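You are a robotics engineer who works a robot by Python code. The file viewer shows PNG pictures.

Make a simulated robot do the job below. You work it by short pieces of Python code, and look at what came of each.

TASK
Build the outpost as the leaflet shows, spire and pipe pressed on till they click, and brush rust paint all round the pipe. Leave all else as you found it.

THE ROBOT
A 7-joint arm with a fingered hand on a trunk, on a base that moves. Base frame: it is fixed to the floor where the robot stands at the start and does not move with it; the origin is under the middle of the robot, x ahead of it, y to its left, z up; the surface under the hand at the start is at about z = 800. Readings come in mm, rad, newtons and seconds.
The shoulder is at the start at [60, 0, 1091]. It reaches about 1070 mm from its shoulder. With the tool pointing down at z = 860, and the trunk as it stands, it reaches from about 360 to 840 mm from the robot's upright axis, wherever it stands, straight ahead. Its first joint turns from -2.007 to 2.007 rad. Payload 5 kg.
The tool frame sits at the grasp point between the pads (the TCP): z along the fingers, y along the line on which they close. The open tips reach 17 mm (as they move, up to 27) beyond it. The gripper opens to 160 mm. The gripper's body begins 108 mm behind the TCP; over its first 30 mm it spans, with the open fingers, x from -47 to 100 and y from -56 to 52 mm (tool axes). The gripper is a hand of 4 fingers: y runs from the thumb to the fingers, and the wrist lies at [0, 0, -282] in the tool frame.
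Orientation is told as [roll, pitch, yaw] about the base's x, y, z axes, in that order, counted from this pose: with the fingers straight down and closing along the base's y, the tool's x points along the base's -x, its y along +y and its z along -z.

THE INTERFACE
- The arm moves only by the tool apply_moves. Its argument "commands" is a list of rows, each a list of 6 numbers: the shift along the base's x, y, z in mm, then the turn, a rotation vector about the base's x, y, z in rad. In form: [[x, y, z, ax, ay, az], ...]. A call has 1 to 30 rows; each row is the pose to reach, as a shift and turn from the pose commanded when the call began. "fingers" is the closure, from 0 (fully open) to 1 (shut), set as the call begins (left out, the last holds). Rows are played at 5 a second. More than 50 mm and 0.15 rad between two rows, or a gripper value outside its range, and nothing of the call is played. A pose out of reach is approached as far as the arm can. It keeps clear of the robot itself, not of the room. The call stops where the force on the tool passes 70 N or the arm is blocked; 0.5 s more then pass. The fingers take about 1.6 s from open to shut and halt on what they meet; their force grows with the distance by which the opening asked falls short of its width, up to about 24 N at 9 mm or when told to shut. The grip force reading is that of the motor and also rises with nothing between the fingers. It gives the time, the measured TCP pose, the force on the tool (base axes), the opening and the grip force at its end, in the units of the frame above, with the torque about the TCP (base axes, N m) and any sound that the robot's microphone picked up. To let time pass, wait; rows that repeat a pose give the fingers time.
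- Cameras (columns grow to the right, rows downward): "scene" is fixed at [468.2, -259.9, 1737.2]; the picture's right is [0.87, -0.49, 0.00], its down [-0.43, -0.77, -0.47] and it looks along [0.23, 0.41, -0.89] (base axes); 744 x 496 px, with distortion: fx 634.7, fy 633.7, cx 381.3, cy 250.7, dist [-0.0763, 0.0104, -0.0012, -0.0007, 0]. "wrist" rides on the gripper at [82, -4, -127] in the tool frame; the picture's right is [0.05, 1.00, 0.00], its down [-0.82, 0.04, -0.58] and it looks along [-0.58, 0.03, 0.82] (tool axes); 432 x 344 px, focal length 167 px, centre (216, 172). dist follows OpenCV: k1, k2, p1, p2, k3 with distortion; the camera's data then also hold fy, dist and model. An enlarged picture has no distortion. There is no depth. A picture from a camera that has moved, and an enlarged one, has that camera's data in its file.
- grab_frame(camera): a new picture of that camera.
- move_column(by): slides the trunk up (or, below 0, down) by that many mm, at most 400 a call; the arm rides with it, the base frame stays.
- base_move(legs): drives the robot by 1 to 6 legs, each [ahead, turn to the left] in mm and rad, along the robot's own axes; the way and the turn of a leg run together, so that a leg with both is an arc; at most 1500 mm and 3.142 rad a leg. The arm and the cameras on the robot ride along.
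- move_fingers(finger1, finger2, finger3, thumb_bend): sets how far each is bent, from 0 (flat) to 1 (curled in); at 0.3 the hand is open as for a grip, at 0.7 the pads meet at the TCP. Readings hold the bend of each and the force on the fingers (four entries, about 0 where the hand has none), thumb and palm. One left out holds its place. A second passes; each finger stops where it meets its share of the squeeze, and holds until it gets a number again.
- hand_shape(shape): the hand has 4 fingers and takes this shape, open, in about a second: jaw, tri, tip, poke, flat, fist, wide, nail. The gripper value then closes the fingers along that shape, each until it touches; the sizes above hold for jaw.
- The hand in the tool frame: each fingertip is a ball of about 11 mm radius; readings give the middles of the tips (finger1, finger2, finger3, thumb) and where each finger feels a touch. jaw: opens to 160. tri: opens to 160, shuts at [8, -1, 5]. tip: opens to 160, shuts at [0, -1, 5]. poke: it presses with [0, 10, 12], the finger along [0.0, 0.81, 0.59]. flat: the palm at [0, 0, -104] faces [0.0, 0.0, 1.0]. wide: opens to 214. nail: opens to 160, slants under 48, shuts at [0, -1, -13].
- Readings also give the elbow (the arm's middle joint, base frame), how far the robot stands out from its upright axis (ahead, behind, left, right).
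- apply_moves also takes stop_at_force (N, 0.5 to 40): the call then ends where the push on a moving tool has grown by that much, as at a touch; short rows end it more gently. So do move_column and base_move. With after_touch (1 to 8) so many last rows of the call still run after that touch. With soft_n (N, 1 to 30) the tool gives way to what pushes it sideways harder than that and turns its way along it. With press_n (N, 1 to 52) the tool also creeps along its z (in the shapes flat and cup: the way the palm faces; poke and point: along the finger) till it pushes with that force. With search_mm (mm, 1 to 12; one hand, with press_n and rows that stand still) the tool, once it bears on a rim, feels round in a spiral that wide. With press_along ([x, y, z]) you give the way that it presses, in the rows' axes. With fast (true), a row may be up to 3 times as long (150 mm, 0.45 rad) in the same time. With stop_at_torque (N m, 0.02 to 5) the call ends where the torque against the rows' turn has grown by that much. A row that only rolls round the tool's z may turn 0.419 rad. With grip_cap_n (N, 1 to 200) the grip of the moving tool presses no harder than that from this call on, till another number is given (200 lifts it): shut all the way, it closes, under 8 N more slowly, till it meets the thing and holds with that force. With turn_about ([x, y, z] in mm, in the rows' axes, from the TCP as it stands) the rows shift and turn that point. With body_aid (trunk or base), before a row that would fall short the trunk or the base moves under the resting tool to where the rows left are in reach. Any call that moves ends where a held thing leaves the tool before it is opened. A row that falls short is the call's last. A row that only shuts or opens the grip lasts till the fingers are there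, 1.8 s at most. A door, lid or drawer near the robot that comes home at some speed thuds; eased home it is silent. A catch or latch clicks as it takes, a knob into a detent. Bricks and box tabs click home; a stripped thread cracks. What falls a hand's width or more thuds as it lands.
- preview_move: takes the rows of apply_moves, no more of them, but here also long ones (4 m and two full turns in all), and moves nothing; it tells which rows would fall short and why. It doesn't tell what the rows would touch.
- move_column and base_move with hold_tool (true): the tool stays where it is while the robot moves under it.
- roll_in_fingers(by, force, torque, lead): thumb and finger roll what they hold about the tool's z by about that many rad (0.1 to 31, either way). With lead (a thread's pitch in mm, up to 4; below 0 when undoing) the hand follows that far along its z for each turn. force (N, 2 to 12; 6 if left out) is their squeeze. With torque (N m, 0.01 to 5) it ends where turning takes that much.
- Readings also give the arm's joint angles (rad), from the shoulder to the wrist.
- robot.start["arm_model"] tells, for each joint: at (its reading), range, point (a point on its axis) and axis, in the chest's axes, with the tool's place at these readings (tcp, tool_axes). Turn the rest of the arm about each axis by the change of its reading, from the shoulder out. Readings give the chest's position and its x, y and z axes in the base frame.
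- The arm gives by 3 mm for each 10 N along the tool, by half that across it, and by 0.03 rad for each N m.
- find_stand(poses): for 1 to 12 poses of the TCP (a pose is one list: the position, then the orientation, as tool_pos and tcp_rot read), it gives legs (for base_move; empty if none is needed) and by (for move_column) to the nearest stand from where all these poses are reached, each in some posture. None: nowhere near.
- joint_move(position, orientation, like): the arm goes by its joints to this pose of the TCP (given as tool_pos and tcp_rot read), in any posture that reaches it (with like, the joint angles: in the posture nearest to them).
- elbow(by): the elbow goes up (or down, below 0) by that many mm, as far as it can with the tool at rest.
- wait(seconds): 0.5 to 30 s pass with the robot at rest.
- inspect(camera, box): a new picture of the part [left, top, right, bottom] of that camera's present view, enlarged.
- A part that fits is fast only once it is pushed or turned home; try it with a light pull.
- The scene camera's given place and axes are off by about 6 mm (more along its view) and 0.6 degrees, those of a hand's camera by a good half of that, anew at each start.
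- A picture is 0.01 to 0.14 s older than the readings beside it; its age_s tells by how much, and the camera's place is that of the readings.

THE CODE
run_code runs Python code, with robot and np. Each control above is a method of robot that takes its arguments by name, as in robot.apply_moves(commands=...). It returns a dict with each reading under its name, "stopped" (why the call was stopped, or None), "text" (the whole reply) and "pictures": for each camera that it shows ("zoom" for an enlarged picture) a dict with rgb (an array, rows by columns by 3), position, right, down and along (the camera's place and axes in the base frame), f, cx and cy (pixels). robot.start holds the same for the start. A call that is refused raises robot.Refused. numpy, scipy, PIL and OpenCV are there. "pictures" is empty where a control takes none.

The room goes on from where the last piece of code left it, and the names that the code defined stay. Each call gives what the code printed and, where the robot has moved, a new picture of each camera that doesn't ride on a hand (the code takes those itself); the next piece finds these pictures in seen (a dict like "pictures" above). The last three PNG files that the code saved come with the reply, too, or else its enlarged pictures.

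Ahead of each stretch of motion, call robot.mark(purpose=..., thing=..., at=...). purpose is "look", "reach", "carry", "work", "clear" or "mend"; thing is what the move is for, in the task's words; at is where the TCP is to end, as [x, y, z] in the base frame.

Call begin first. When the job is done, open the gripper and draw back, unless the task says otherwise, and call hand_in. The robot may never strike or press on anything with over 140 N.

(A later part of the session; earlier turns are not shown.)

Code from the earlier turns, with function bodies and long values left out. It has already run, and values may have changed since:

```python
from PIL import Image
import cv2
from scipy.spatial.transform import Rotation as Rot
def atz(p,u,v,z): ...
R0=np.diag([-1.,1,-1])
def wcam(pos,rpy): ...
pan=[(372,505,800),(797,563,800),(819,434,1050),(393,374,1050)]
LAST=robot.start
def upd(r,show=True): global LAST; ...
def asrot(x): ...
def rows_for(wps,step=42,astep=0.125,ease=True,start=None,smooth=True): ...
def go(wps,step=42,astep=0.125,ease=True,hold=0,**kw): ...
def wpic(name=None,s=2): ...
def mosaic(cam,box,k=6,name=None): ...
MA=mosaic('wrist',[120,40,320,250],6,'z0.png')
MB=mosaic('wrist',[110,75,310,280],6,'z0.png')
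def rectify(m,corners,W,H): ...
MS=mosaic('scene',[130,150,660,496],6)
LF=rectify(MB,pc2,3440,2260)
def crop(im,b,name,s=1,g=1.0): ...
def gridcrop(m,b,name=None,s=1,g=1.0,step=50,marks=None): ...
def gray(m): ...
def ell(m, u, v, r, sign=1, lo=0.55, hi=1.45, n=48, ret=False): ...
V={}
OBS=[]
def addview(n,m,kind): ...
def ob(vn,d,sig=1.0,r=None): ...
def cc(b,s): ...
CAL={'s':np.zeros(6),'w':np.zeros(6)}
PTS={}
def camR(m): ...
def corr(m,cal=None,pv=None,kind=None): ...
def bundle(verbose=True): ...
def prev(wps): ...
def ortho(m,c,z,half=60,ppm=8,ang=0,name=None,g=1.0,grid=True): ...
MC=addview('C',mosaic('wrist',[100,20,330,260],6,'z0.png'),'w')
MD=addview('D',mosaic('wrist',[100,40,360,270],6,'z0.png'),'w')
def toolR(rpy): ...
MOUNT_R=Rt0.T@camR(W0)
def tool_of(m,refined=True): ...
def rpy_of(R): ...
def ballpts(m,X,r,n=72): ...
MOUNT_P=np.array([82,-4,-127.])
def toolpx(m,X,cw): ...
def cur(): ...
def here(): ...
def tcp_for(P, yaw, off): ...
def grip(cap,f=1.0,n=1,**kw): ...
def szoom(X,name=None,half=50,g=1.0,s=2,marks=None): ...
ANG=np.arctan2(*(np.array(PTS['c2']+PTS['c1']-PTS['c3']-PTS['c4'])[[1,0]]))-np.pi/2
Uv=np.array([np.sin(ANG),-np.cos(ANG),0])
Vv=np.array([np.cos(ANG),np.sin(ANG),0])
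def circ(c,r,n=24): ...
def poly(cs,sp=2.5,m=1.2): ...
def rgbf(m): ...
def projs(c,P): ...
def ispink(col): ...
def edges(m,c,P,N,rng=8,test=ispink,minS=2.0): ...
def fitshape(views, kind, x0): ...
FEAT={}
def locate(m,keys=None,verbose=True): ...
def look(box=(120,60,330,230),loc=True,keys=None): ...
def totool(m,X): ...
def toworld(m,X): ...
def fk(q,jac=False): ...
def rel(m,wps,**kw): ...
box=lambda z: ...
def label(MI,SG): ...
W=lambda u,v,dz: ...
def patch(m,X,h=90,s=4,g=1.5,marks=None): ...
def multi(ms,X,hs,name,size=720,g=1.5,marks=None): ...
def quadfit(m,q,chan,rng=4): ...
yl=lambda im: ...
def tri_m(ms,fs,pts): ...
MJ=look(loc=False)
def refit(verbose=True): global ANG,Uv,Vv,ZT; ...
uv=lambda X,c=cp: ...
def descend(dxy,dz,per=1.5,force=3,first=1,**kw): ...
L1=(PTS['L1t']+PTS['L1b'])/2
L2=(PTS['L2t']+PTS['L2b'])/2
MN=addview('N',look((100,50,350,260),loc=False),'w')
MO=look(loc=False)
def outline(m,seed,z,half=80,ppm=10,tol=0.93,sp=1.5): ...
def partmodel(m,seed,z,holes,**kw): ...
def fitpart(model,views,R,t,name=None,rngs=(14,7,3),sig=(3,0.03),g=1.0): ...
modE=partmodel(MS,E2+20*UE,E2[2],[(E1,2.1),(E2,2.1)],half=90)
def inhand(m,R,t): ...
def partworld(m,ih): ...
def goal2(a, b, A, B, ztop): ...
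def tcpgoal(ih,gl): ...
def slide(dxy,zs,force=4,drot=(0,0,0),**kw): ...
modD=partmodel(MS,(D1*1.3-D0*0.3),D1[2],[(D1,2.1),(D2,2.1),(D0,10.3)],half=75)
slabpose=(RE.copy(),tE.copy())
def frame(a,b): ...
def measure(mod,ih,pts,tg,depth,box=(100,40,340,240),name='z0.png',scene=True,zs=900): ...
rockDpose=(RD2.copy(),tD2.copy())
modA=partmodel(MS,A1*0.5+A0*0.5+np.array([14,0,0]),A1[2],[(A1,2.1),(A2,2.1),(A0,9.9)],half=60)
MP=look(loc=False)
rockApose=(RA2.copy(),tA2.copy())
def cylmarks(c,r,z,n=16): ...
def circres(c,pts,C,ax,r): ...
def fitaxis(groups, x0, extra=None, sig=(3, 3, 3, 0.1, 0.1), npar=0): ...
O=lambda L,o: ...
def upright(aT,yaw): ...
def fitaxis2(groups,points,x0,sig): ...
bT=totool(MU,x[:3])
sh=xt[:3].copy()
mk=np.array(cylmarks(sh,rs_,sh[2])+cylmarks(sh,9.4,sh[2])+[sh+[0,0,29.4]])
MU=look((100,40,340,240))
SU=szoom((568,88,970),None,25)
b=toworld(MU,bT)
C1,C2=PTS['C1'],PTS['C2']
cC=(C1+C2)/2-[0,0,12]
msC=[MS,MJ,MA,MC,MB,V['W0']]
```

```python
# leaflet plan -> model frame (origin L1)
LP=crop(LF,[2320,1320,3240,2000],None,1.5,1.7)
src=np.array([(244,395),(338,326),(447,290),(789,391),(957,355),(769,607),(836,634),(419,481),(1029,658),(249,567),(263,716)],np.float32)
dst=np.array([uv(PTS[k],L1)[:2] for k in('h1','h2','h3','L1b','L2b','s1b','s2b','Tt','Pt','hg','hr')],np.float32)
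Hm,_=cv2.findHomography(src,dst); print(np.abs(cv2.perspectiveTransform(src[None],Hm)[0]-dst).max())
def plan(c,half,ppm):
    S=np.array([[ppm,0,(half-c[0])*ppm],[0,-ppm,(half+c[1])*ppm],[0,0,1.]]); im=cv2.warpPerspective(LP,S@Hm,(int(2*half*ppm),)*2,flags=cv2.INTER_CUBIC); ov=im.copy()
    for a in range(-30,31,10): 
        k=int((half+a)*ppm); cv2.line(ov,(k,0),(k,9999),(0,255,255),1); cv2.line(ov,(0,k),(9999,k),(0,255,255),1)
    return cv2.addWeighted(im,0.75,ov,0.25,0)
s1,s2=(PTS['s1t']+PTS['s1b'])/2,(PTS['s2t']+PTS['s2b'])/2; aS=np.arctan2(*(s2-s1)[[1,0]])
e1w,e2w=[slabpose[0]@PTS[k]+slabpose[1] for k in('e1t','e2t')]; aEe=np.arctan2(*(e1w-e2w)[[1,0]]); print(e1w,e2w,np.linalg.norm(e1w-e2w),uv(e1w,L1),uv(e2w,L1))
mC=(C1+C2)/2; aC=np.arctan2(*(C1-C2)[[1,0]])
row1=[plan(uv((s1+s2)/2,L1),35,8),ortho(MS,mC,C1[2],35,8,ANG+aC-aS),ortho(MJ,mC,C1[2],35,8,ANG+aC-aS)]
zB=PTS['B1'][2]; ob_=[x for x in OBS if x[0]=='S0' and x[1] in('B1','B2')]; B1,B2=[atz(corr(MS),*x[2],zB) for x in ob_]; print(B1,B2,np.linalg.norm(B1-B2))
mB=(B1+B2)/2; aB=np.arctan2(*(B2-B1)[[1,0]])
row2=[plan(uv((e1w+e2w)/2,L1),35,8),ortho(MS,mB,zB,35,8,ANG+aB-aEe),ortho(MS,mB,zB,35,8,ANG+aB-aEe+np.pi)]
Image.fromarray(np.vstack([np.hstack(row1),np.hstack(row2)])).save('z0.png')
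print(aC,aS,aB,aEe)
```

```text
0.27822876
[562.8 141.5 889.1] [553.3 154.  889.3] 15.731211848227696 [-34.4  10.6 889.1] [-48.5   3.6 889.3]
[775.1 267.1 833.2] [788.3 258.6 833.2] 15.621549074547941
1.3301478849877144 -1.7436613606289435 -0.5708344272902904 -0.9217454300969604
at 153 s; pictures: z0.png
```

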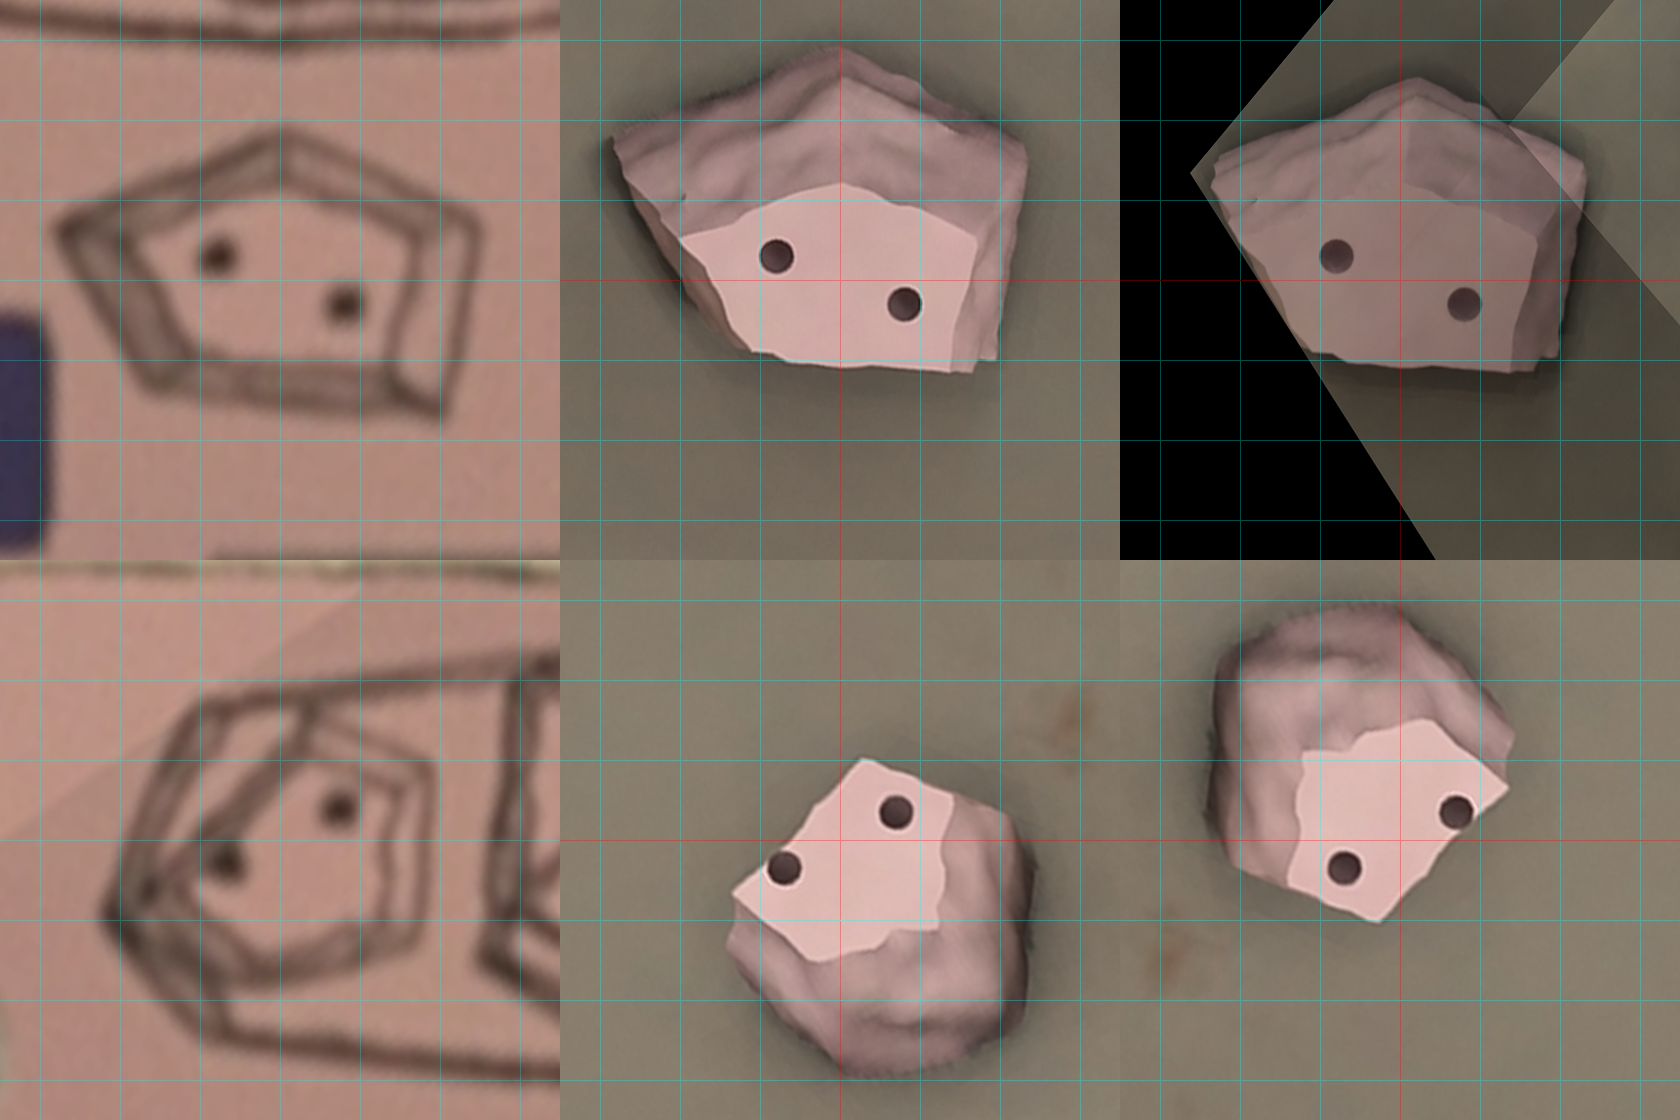

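```python
def toolray(m,u,v,xt):
    cw=CAL['w']; R=MOUNT_R@Rot.from_rotvec(cw[3:]).as_matrix(); p=MOUNT_P+MOUNT_R@cw[:3]
    d=R@np.array([(u-m['cx'])/m['f'],(v-m['cy'])/m['f'],1]); return p+d*(xt-p[0])/d[0]
for nm,q,xt in (('fDIP',(997,716),11),('fPIP',(1227,906),12),('tIP',(392,698),13.5),('tMCP',(70,848),17)):
    print(nm,toolray(MD,*q,xt))
print('radii',np.linalg.norm(toolray(MD,920,716,11)-toolray(MD,1075,728,11))/2,np.linalg.norm(toolray(MD,1112,890,12)-toolray(MD,1345,940,12))/2,np.linalg.norm(toolray(MD,289,715,13.5)-toolray(MD,494,700,13.5))/2,np.linalg.norm(toolray(MD,70,848,16)-toolray(MD,238,850,16)))
o=cc([0,0],1.1)
for nm,q,xt in (('f1DIP',o(1092,420),41),('f2DIP',o(1048,663),11),('tIP',o(230,636),13.5)): print('w47',nm,toolray(MP if False else MO,*q,xt))
cN=corr(MN); print('wall',atz(cN,210,943,811),atz(cN,1150,1025,811),'mat edge',atz(cN,225,737,813),atz(cN,1135,835,813))
SH=szoom((560,80,1080),'z0.png',80,1.4,1.2)
```

```text
fDIP [ 11.   41.3 -12.4]
fPIP [ 12.   55.5 -51.4]
tIP [ 13.5 -38.2 -19.1]
tMCP [ 17.  -58.9 -55.4]
radii 10.385791270383448 11.222361233685014 12.305634896020752 15.6168870970453
w47 f1DIP [ 41.   48.3 -12.6]
w47 f2DIP [ 11.   51.5 -13.3]
w47 tIP [ 13.5 -45.9 -19.8]
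wall [1002.7 -116.8  811. ] [949.4 167.8 811. ] mat edge [ 924.8 -118.5  813. ] [880.5 114.3 813. ]
at 153 s; pictures: z0.png
```

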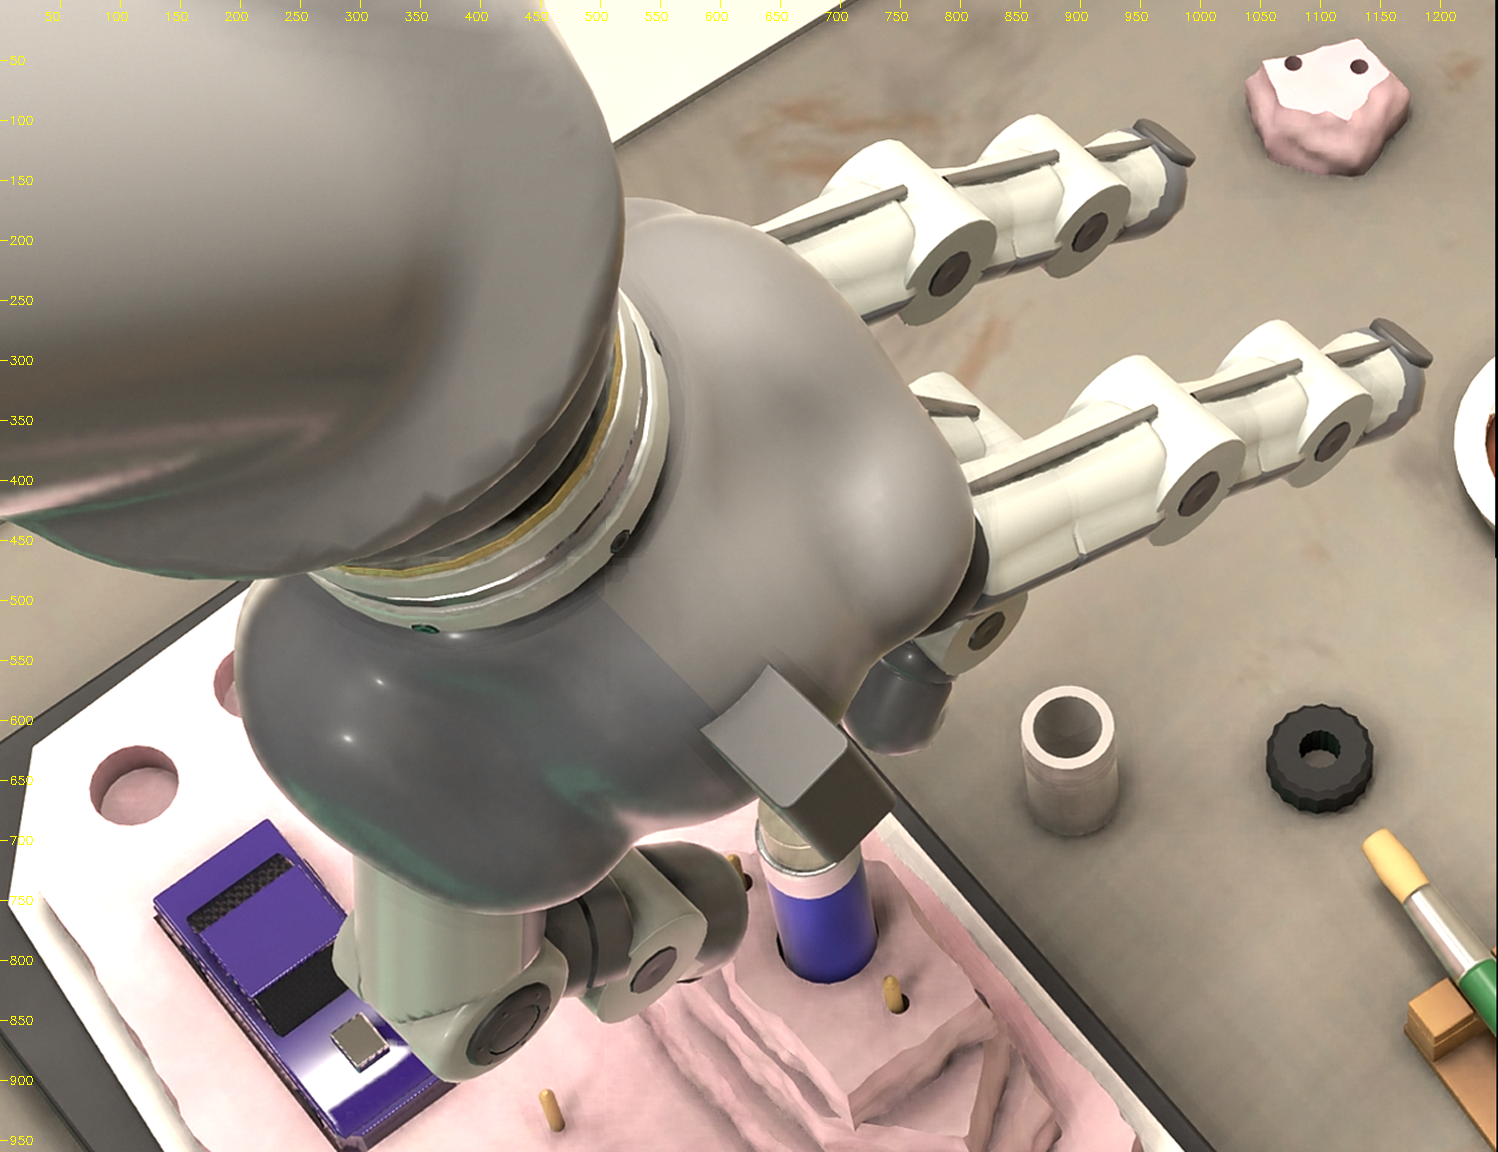

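```python
def hand_caps(w,curl=0.0,idle=True):
    h=w/2; f=[np.array([0,h+9,6.]),np.array([0,h+9+np.interp(w,[5,28,47,160],[21,18.8,15.3,-3]),-12.7]),np.array([0,np.interp(w,[5,28,47,160],[51,55.5,60,68]),-52]),np.array([0,35,-105.])]
    t=[np.array([0,-h-13,4.]),np.array([0,-h-13-np.interp(w,[5,28,47,160],[13,11,6.5,-4]),-19.3]),np.array([0,-np.interp(w,[5,28,47,160],[55,59,62,80]),-55]),np.array([0,-35,-120.])]
    caps=[('f2tip',f[0],f[1],11),('f2mid',f[1],f[2],13),('f2prox',f[2],f[3],14),('thtip',t[0],t[1],12.5),('thmid',t[1],t[2],16),('thprox',t[2],t[3],20)]
    if idle:
        for x in(30,-30):
            tp=np.array([x,124-16*curl,-14+12*curl]); dp=np.array([x,104-8*curl,-33+8*curl]); pp=np.array([x,76-2*curl,-62+3*curl])
            caps+=[('idle%d'%x,tp,dp,11.5),('idlem%d'%x,dp,pp,13),('idlep%d'%x,pp,np.array([x,35,-105.]),14)]
    caps+=[('wrist',np.array([0,0,-170.]),np.array([0,0,-270.]),52)]
    return caps
BOXES=[('body',np.array([-50,-56,-167.]),np.array([50,52,-104.])),('cam',np.array([50,-22,-160.]),np.array([100,14,-110.]))]
def cylpts(c,r,z0,z1,n=12,dz=4):
    return np.array([[c[0]+rr*np.cos(t),c[1]+rr*np.sin(t),z] for z in np.linspace(z0,z1,max(2,int((z1-z0)/dz)+1)) for t in np.linspace(0,2*np.pi,n,endpoint=False) for rr in ([r,r/2] if z==z1 else [r])])
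def boxpts(c,ex,ey,a,b,z0,z1,sp=4):
    return np.array([np.r_[c[:2],0]+ex*i+ey*j+[0,0,z] for i in np.linspace(-a,a,max(2,int(2*a/sp)+1)) for j in np.linspace(-b,b,max(2,int(2*b/sp)+1)) for z in ({z1} if abs(i)<a and abs(j)<b else set(np.linspace(z0,z1,max(2,int((z1-z0)/sp)+1))))])
def prism(P,h,grow=2):
    c=P.mean(0); out=[c+(P-c)*s for s in(0.3,0.6,0.85)]
    for k in np.linspace(0,1,5): d=P-c; d[:,2]=0; out.append(P+d/np.linalg.norm(d,axis=1)[:,None]*grow*k-[0,0,h*k])
    return np.vstack(out)
OB={}
OB['tower']=np.vstack([cylpts(sh,9.4,911,961),cylpts(sh,7.9,961,976),cylpts(sh,2.5,976,990.5,4)])
for n,mod,ps,h in(('slab',modE,slabpose,20),('rockD',modD,rockDpose,20),('rockA',modA,rockApose,16)): OB[n]=prism(mod[0][::2]@ps[0].T+ps[1],h)
OB['dowels']=np.vstack([cylpts(X,1.5,z0,z1,4) for X,z0,z1 in((L1,911,923),(L2,911,923))]); OB['edow']=np.vstack([cylpts(X,1.5,875,890.5,4) for X in(e1w,e2w)])
OB['sdow']=np.vstack([cylpts(X,1.5,855,872.5,4) for X in(s1,s2)]); OB['tpost']=cylpts(PTS['Tt'],4,855,879); OB['peg']=cylpts(PTS['Pt'],7.5,855,863)
cp=np.r_[FEAT['car'][:2],0]; OB['car']=np.vstack([boxpts(cp,Uv,Vv,34.7,15,855,862.3),boxpts(cp-7.8*Uv,Uv,Vv,13,12.3,862,870.4),boxpts(cp+21*Uv,Uv,Vv,5,4.2,862,865.5)])
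bc=np.r_[(PTS['h1'][:2]+PTS['sq'][:2])/2,0]; bc=bc-Vv*((bc-cp)@Vv)+Vv*47
OB['base']=boxpts(bc,Uv,Vv,119,76,836,855.2,5); OB['plinth']=boxpts(np.r_[(PTS['PL2'][:2]+PTS['PL3'][:2])/2,0]-89*Vv,Uv,Vv,135.5,89,813,836.2,6)
for i in(1,2,3): OB['post%d'%i]=cylpts(PTS['p%dt'%i],2.8,828,867,6)
OB['sign']=boxpts(np.array([672.5,-209,0]),Uv,Vv,14,3,850,880)
OB['rack']=boxpts((PTS['R1']+PTS['R2'])/2+15*Vv,Uv,Vv,82,15,813,829)
OB['pipe']=cylpts(PTS['pipe'],10.2,813,847); OB['tyre1']=cylpts(PTS['tyre1'],12,813,823); OB['tyre2']=cylpts(PTS['tyre2'],12,813,823); OB['dish']=cylpts(PTS['dish'],32,813,826,36)
OB['rockB']=cylpts(mB+[0,-3,0],17,813,834); OB['barrier']=cylpts([848,72],24,813,835); 
OB['brush']=np.vstack([cylpts(PTS['bre']+(PTS['brt']-PTS['bre'])*k,5,826,837,6) for k in np.linspace(0,1,30)]+[cylpts(PTS['bre']+(PTS['brt']-PTS['bre'])*k,18,813,835) for k in(0.22,0.76)])
pn=np.array(pan,float); pn[:2,2]=813; pn[:2,1]-=12
OB['panel']=np.array([(pn[0]*(1-a)+pn[1]*a)*(1-b)+(pn[3]*(1-a)+pn[2]*a)*b for a in np.linspace(0,1,45) for b in np.linspace(0,1,30)])
OB['gussets']=np.array([np.array(f)*(1-b)+np.array(t)*b for f,t in(((486,327,816),(480,410,992)),((737,368,816),(733,446,992))) for b in np.linspace(0,1,40)])
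OB['wall']=np.array([[1002.7-0.187*(y+116.8),y,z] for y in range(-500,700,15) for z in range(813,1300,15)],float)
def clearance(p,r,w,curl=0,skip=(),idle=True,extra=()):
    R=asrot(r).as_matrix()@R0; res={}
    for n,P in OB.items():
        if n in skip: continue
        Q=(P-p)@R; Q=Q[np.linalg.norm(Q-[0,0,-110],axis=1)<260]
        if not len(Q): continue
        best=(1e9,'')
        for nm,a,b,rad in hand_caps(w,curl,idle)+list(extra):
            t=np.clip((Q-a)@(b-a)/((b-a)@(b-a)),0,1); best=min(best,(np.linalg.norm(Q-a-t[:,None]*(b-a),axis=1).min()-rad,nm))
        for nm,lo,hi in BOXES: best=min(best,(np.linalg.norm(np.maximum(np.maximum(lo-Q,Q-hi),0),axis=1).min(),nm))
        res[n]=best
    return res
def check(wps,w,curl=0,skip=(),start=None,lim=14,extra=(),idle=True):
    p0,r0=cur() if start is None else start; rows=rows_for(wps,8,0.05,False,start=(p0,r0)); worst={}
    for row in rows:
        for n,(d,nm) in clearance(p0+np.array(row[:3]),Rot.from_rotvec(row[3:])*r0,w,curl,skip,idle,extra).items():
            if n not in worst or d<worst[n][0]: worst[n]=(round(float(d),1),nm,np.round(p0+np.array(row[:3])).astype(int).tolist())
    print('clear:',{n:v for n,v in sorted(worst.items(),key=lambda kv:kv[1][0]) if v[0]<lim})
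def mframe(dth):   # model axes as they lie on a part that is to be turned by dth
    a=ANG-dth; return np.array([np.sin(a),-np.cos(a),0]),np.array([np.cos(a),np.sin(a),0]),a
UC,VC,aV=mframe(aS-aC+2*np.pi); G=mC+2.75*UC-7.2*VC; G[2]=835.0
rp=(0.035,0,aV+0.16); T=G-toolR(rp)@np.array([0,-2.5,5.]); print(T,rp)
p,r=cur()
wps=[(p+[-3,0,15],r),(p+[-6,-2,34],r),((610,20,1030),(0.12,0,-1.55)),((820,-165,935),(0.04,0,-2.7)),(T+[0,0,55],rp),(T+[0,0,34],rp)]
print(prev(wps+[(T,rp)])); check(wps+[(T,rp)],50)
Gp=(s1+s2)/2+2.75*Uv-7.2*Vv; Gp[2]=855.2+21.5; rpp=(0.035,0,ANG+0.16); Tp=Gp-toolR(rpp)@np.array([0,-2.5,5.]); print(Tp)
check([(Tp,rpp)],34,1,start=(Tp+[0,0,30],asrot(rpp))); check([(Tp+[0,0,30],rpp)],46,0,start=(Tp,asrot(rpp)))
```

```text
[ 870.  -193.9  840.1] (0.035, 0, np.float64(-2.8635276857793897))
every row is in reach
clear: {}
[500.   90.2 881.8]
clear: {'car': (3.9, 'f2tip', [500, 90, 882]), 'sdow': (8.4, 'thtip', [500, 90, 882]), 'base': (9.0, 'thtip', [500, 90, 882]), 'peg': (9.6, 'thtip', [500, 90, 882]), 'tower': (10.7, 'body', [500, 90, 882])}
clear: {'car': (9.1, 'f2tip', [500, 90, 889]), 'tower': (11.6, 'body', [500, 90, 889]), 'peg': (11.8, 'thtip', [500, 90, 889])}
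at 153 s; pictures: scene
```

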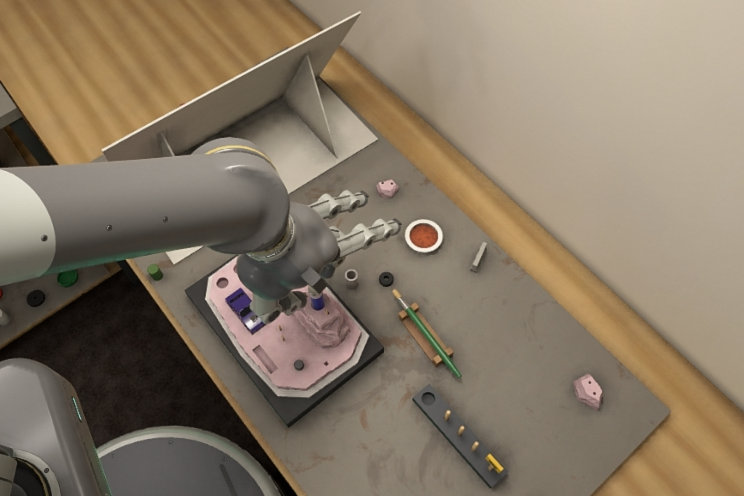

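```python
modC=partmodel(MS,mC,C1[2],[(C1,2.1),(C2,2.1)],half=40,sp=1.0)
robot.mark(purpose='reach',thing='larger rock (step 8)',at=[float(x) for x in T])
go(wps,step=38,astep=0.13,hold=2,fingers=0.68)
MN2=look(loc=False); print(tool_of(MN2)[0],rpy_of(tool_of(MN2)[1])*1000)
R2_,t2_=fitpart(modC,[MN2],np.eye(3),np.zeros(3),'z0.png',sig=(2,0.004)); print(R2_@mC+t2_-mC)
gridcrop(MN2,[250,250,900,800],'z1.png',2,1.3);
```

```text
t 157.1 pos [870.3, -193.2, 873.0] rot [0.036, -0.002, -2.867] F [0.5, 0.4, 0.4] w 52.2 ff [0.0, 0.1, 0.0, 0.0, 0.0, 0.0] stop None
    ['mean force: [0.22, -0.12, -0.15]', "joints allow a turn about the tool's z of: [2.443, -3.665]"]
[ 870.5 -195.2  874.6] [   37.1     0.8 -2865.5]
fit n [132] med 0.02 d [-0.  -0.8  0.3] rot mrad [-0.5  0.1 -0.2]
[-0.  -0.8  0.3]
at 157 s; pictures: scene, z0.png, z1.png
```

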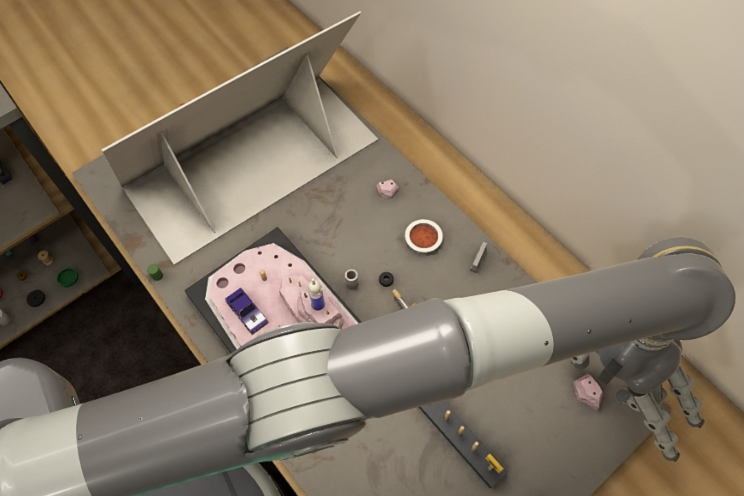

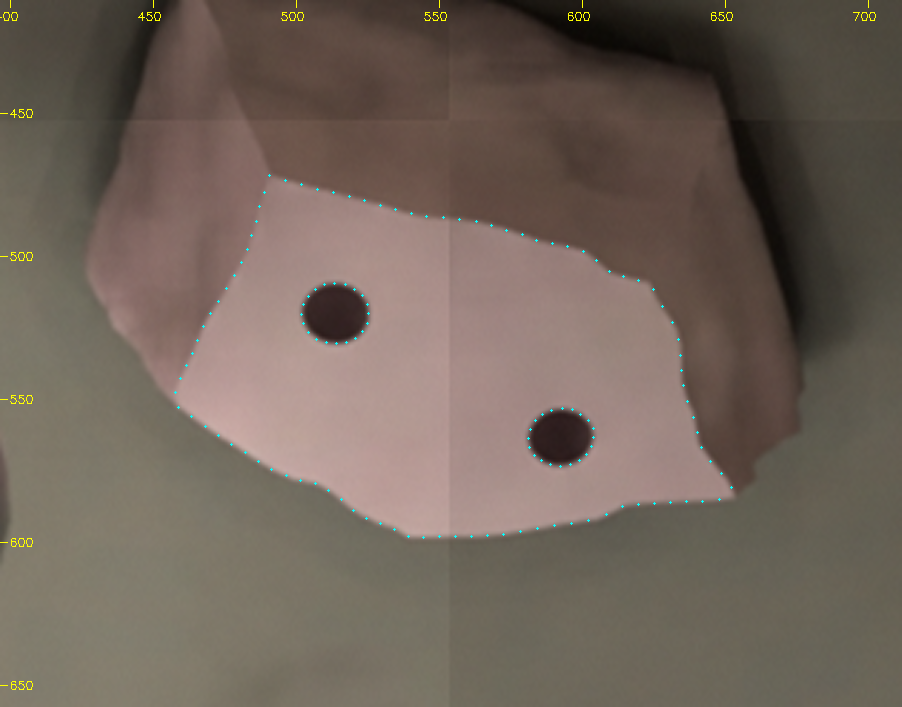

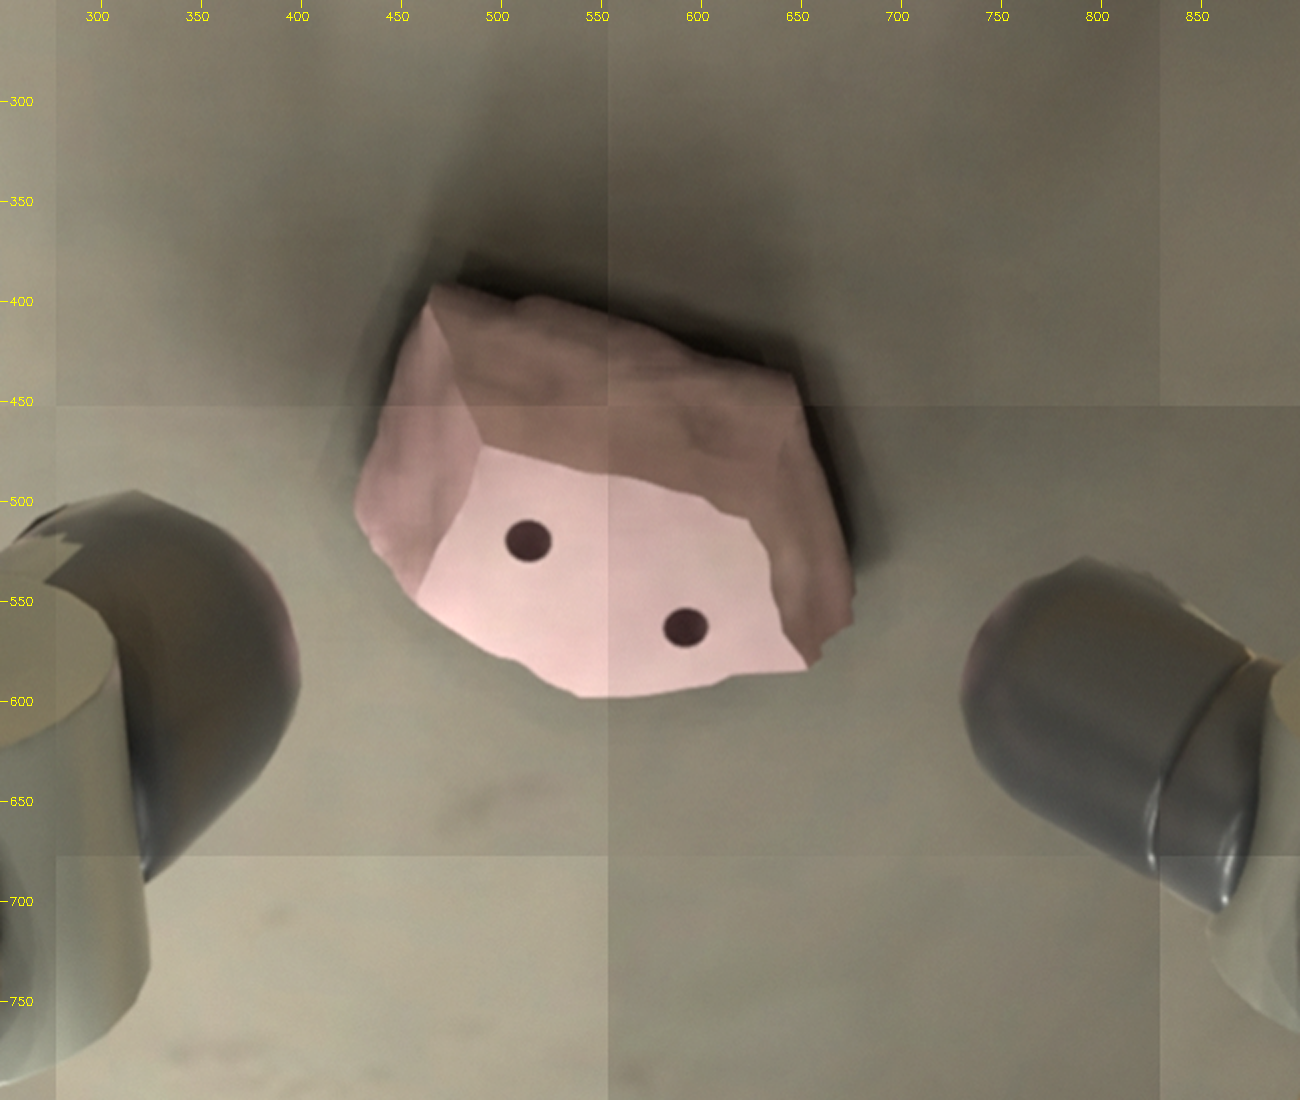

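```python
rel(MN2,[(T+[0,-0.6,0.2],rp)],step=9,hold=1); here()
grip(6,f=0.82,n=2)
MP=look(loc=False); print(tool_of(MP)[0],rpy_of(tool_of(MP)[1])*1000)
R2_,t2_=fitpart(modC,[MP],np.eye(3),np.array([0,-0.6,0.]),'z0.png',rngs=(20,10,5,3),sig=(3,0.06)); print(R2_@mC+t2_-mC)
gridcrop(MP,[250,250,900,800],'z1.png',2,1.3);
```

```text
t 158.4 pos [869.3, -191.1, 839.0] rot [0.036, 0.0, -2.865] F [0.8, -0.4, 0.7] w 52.2 ff [0.0, 0.0, 0.1, 0.0, 0.1, 0.0] stop None
    ["joints allow a turn about the tool's z of: [2.443, -3.665]"]
   cmd [ -0.5   0.7 -34.3] [1.8 1.3 2. ] dq mrad [  4.  22.   5.  44.  25. -84.  41.]
here [ 868.8 -192.6  839.9] [0.0365, 0.0006, -2.8653]
t 160.3 pos [869.6, -191.4, 840.7] rot [0.036, 0.0, -2.865] F [0.4, 0.4, 0.8] w 30.1 ff [0.0, 1.5, 0.0, 0.0, 1.5, 0.0] stop None
    ['mean force: [-0.16, 0.1, 0.36]', 'touch: [-, [-3.1, 15.1, 8.3], -, [-4.0, -18.0, 9.1]]', "joints allow a turn about the tool's z of: [2.443, -3.665]"]
   grip 2.6 [[30.2, 111.7, -4.2], [0.2, 24.1, 6.2], [-29.7, 116.7, -8.8], [0.1, -27.4, 3.8]] [0.11, 0.64, 0.08, 0.62]
[ 868.7 -192.7  839.6] [   38.3     2.5 -2864.3]
fit n [132] med 0.02 d [-3.2  0.6 -1.1] rot mrad [ -2.3  -2.9 -27. ]
[-3.2 -0.  -1.1]
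at 160 s; pictures: scene, z0.png, z1.png
```

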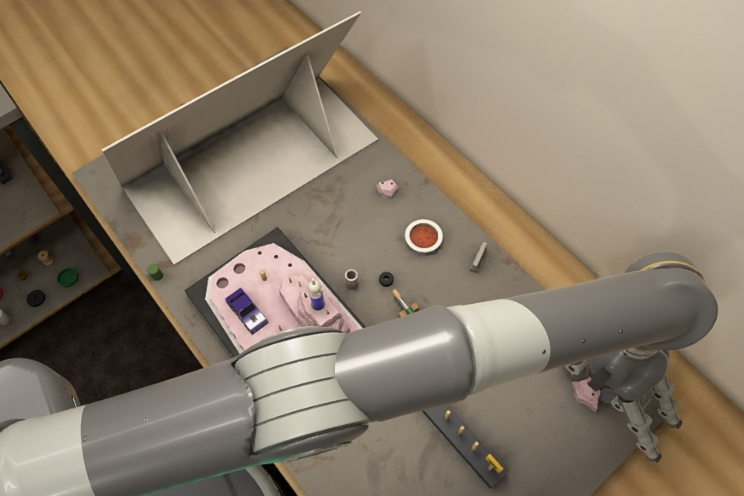

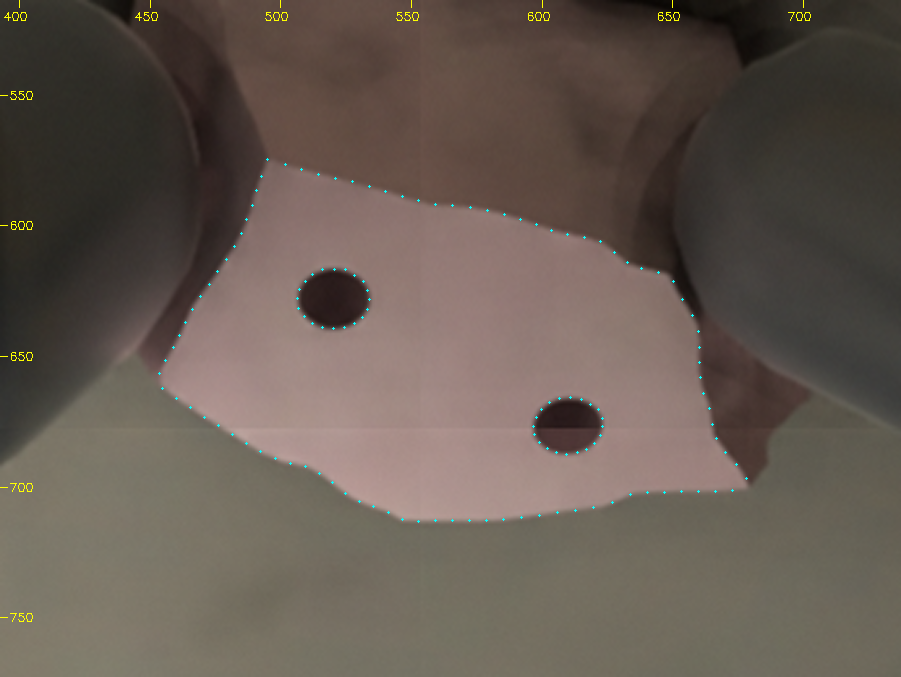

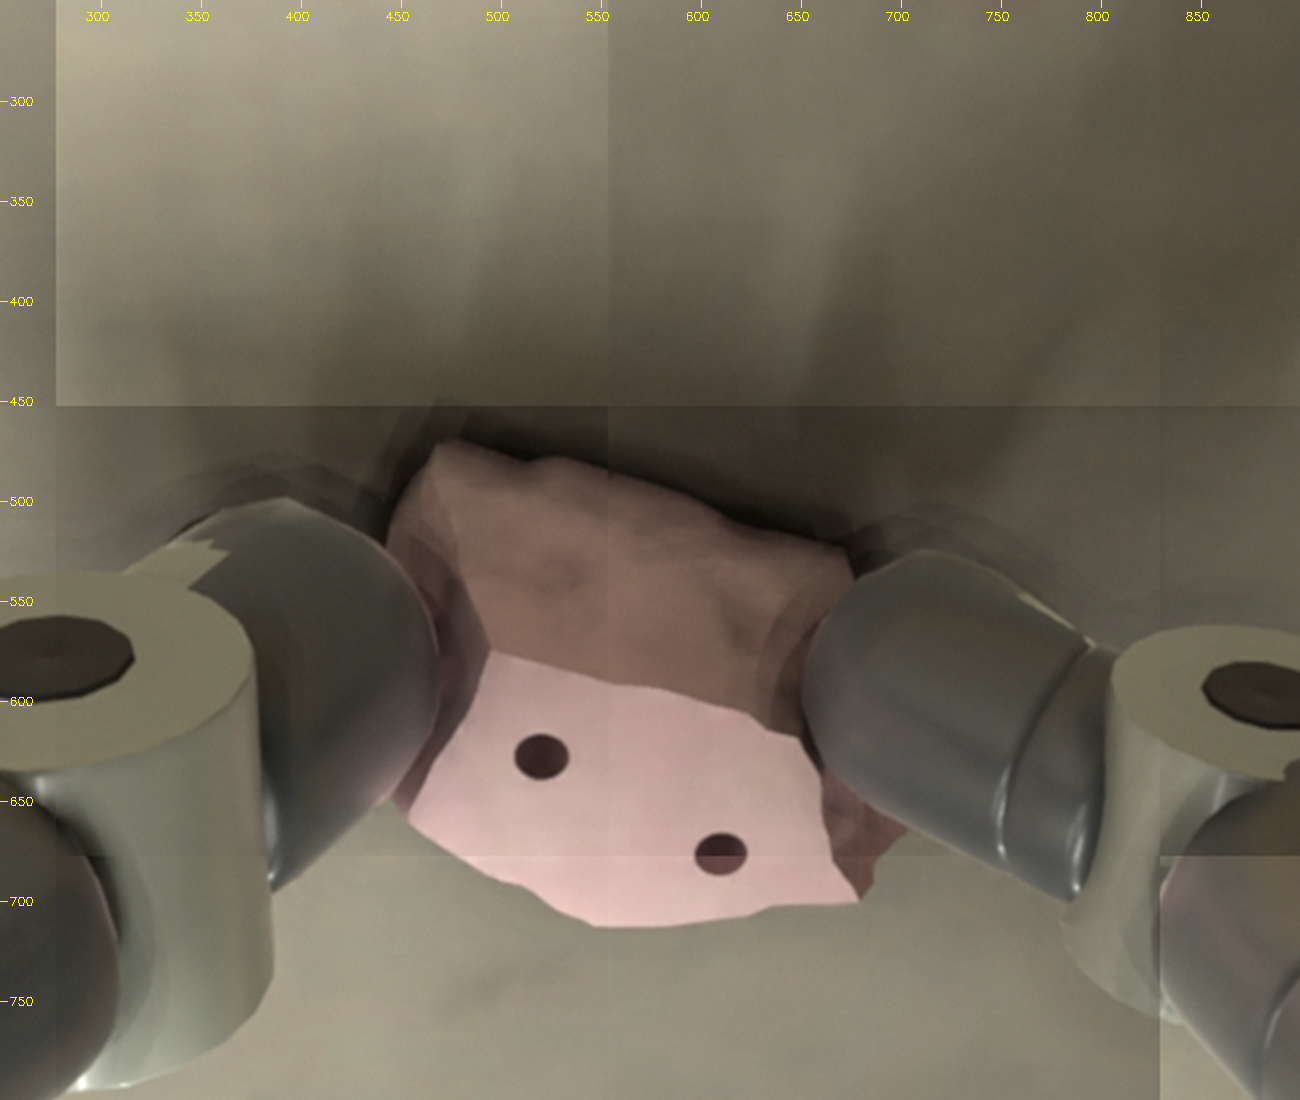

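```python
import inspect as _i
print(LAST['text'])
MQ=look((100,40,340,260),loc=False)
gridcrop(MQ,[0,0,9999,9999],'z0.png',0.8,1.3)
S=szoom([865,-193,835],'z1.png',40,1.2,2)
```

```text
clock: 160.3
tool_pos: [869.6, -191.4, 840.7]
tcp_rot: [0.036, 0.0, -2.865]
force: [0.4, 0.4, 0.8]
mean force: [-0.16, 0.1, 0.36]
torque: [-0.02, -0.04, -0.04]
width: 30.1
grip_force: 2.6
shape: tip
bend: [0.11, 0.64, 0.08, 0.62]
finger forces: [0.0, 1.5, 0.0, 0.0, 1.5, 0.0]
fingertips: [[30.2, 111.7, -4.2], [0.2, 24.1, 6.2], [-29.7, 116.7, -8.8], [0.1, -27.4, 3.8]]
touch: [-, [-3.1, 15.1, 8.3], -, [-4.0, -18.0, 9.1]]
joint angles: [0.297, 1.204, 0.173, 0.66, -0.642, 1.511, 0.675]
elbow: [488.5, -102.7, 1193.4]
joints allow a turn about the tool's z of: [2.443, -3.665]
trunk travel left (down, up): [-700.0, 290.0]
robot x, y, heading: [64.3, -3.2, -0.008]
stands out: [906.0, 302.0, 345.0, 345.0]
chest position: [65.4, 0.7, 1092.2]
chest axes: [[1.0, 0.0002, 0.0], [-0.0002, 1.0, 0.0], [0.0, 0.0, 1.0]]
at 160 s; pictures: z0.png, z1.png
```

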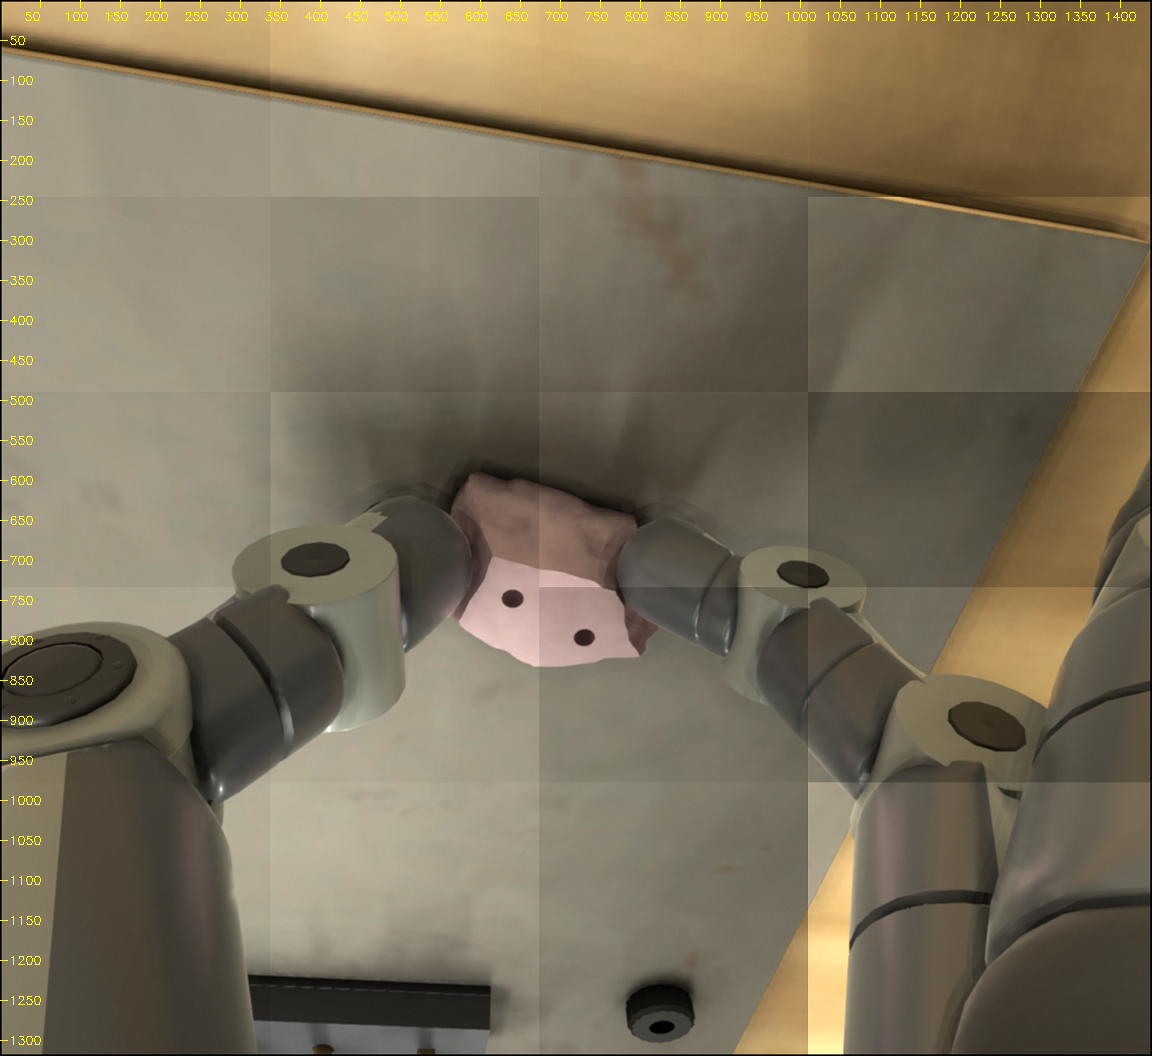

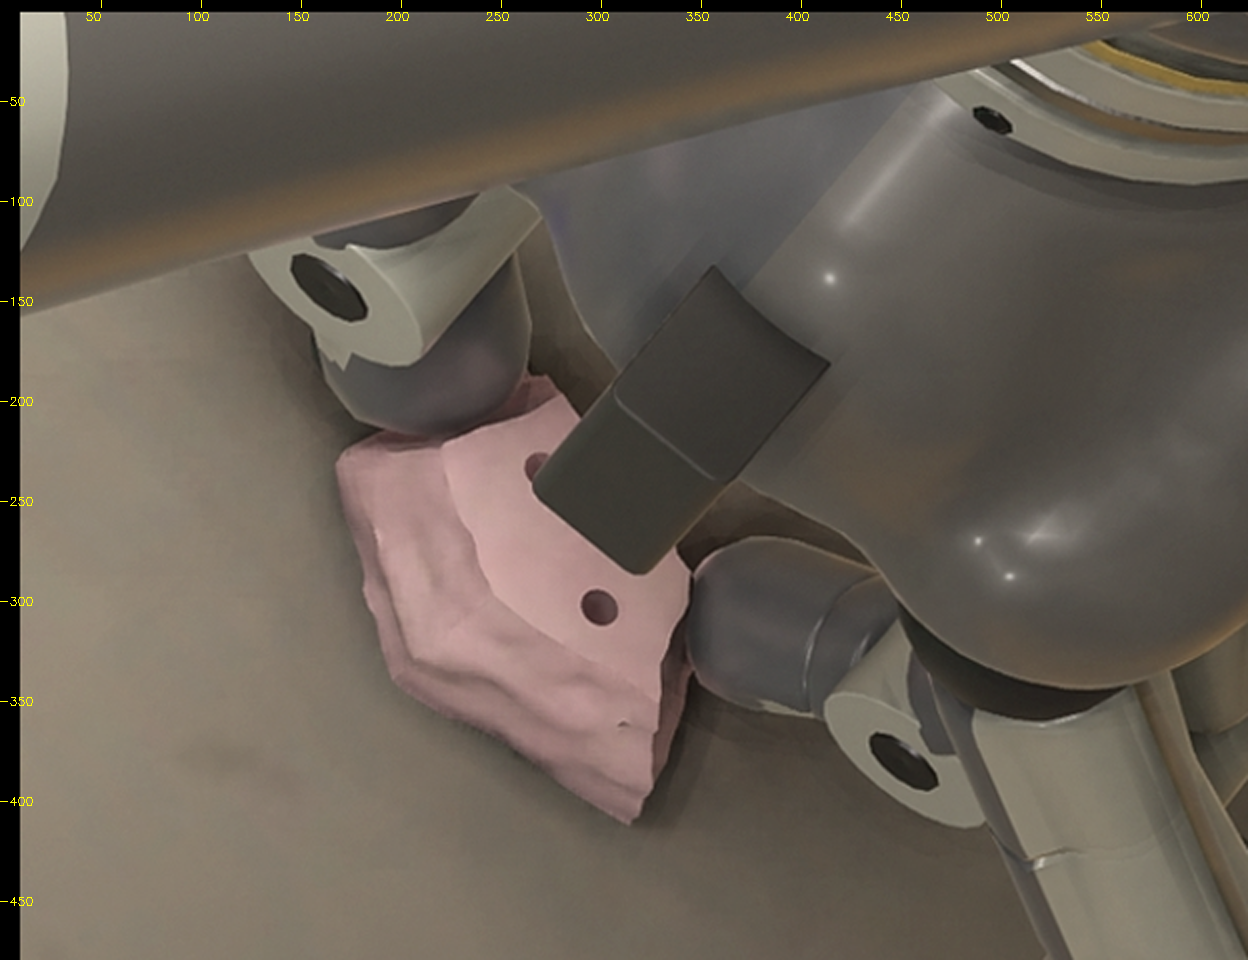

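```python
Ra,ta=fitpart(modC,[MQ,S],R2_,t2_,None,rngs=(6,3,2)); ih0=inhand(MQ,Ra,ta)
print('C holes',np.array([PTS['C1'],PTS['C2']])@Ra.T+ta)
robot.mark(purpose='reach',thing='larger small rock',at=[869,-193,840])
r=grip(5,0.86,3); print(r['touch'], r.get('mean force'))
MQ2=look((100,40,340,260),loc=False)
Rb,tb=fitpart(modC,[MQ2],*partworld(MQ2,ih0),'z0.png',rngs=(14,7,3))
```

```text
fit n [132, 104] med 0.26 d [0.7 0.1 1.1] rot mrad [  3.8 -15.   -0.6]
C holes [[ 862.3 -186.9  839.4]
 [ 857.7 -203.4  839.3]]
t 161.1 pos [869.6, -191.5, 840.6] rot [0.036, 0.0, -2.865] F [0.5, -0.6, 1.3] w 30.1 ff [0.1, 1.9, 0.0, 0.1, 1.8, 0.1] stop None
    ['mean force: [0.06, 0.04, 0.88]', 'touch: [-, [-3.2, 14.5, 9.2], -, [-3.8, -17.4, 8.9]]', "joints allow a turn about the tool's z of: [2.443, -3.665]"]
   grip 3.4 [[30.5, 111.6, -5.0], [0.6, 23.3, 5.6], [-29.7, 116.7, -8.8], [0.1, -27.4, 3.8]] [0.11, 0.64, 0.08, 0.62]
[None, [-3.2, 14.5, 9.2], None, [-3.8, -17.4, 8.9]] [0.06, 0.04, 0.88]
fit n [132] med 0.02 d [-0.7 -0.  -1. ] rot mrad [-2.1 12.9  0. ]
at 161 s; pictures: scene, z0.png
```

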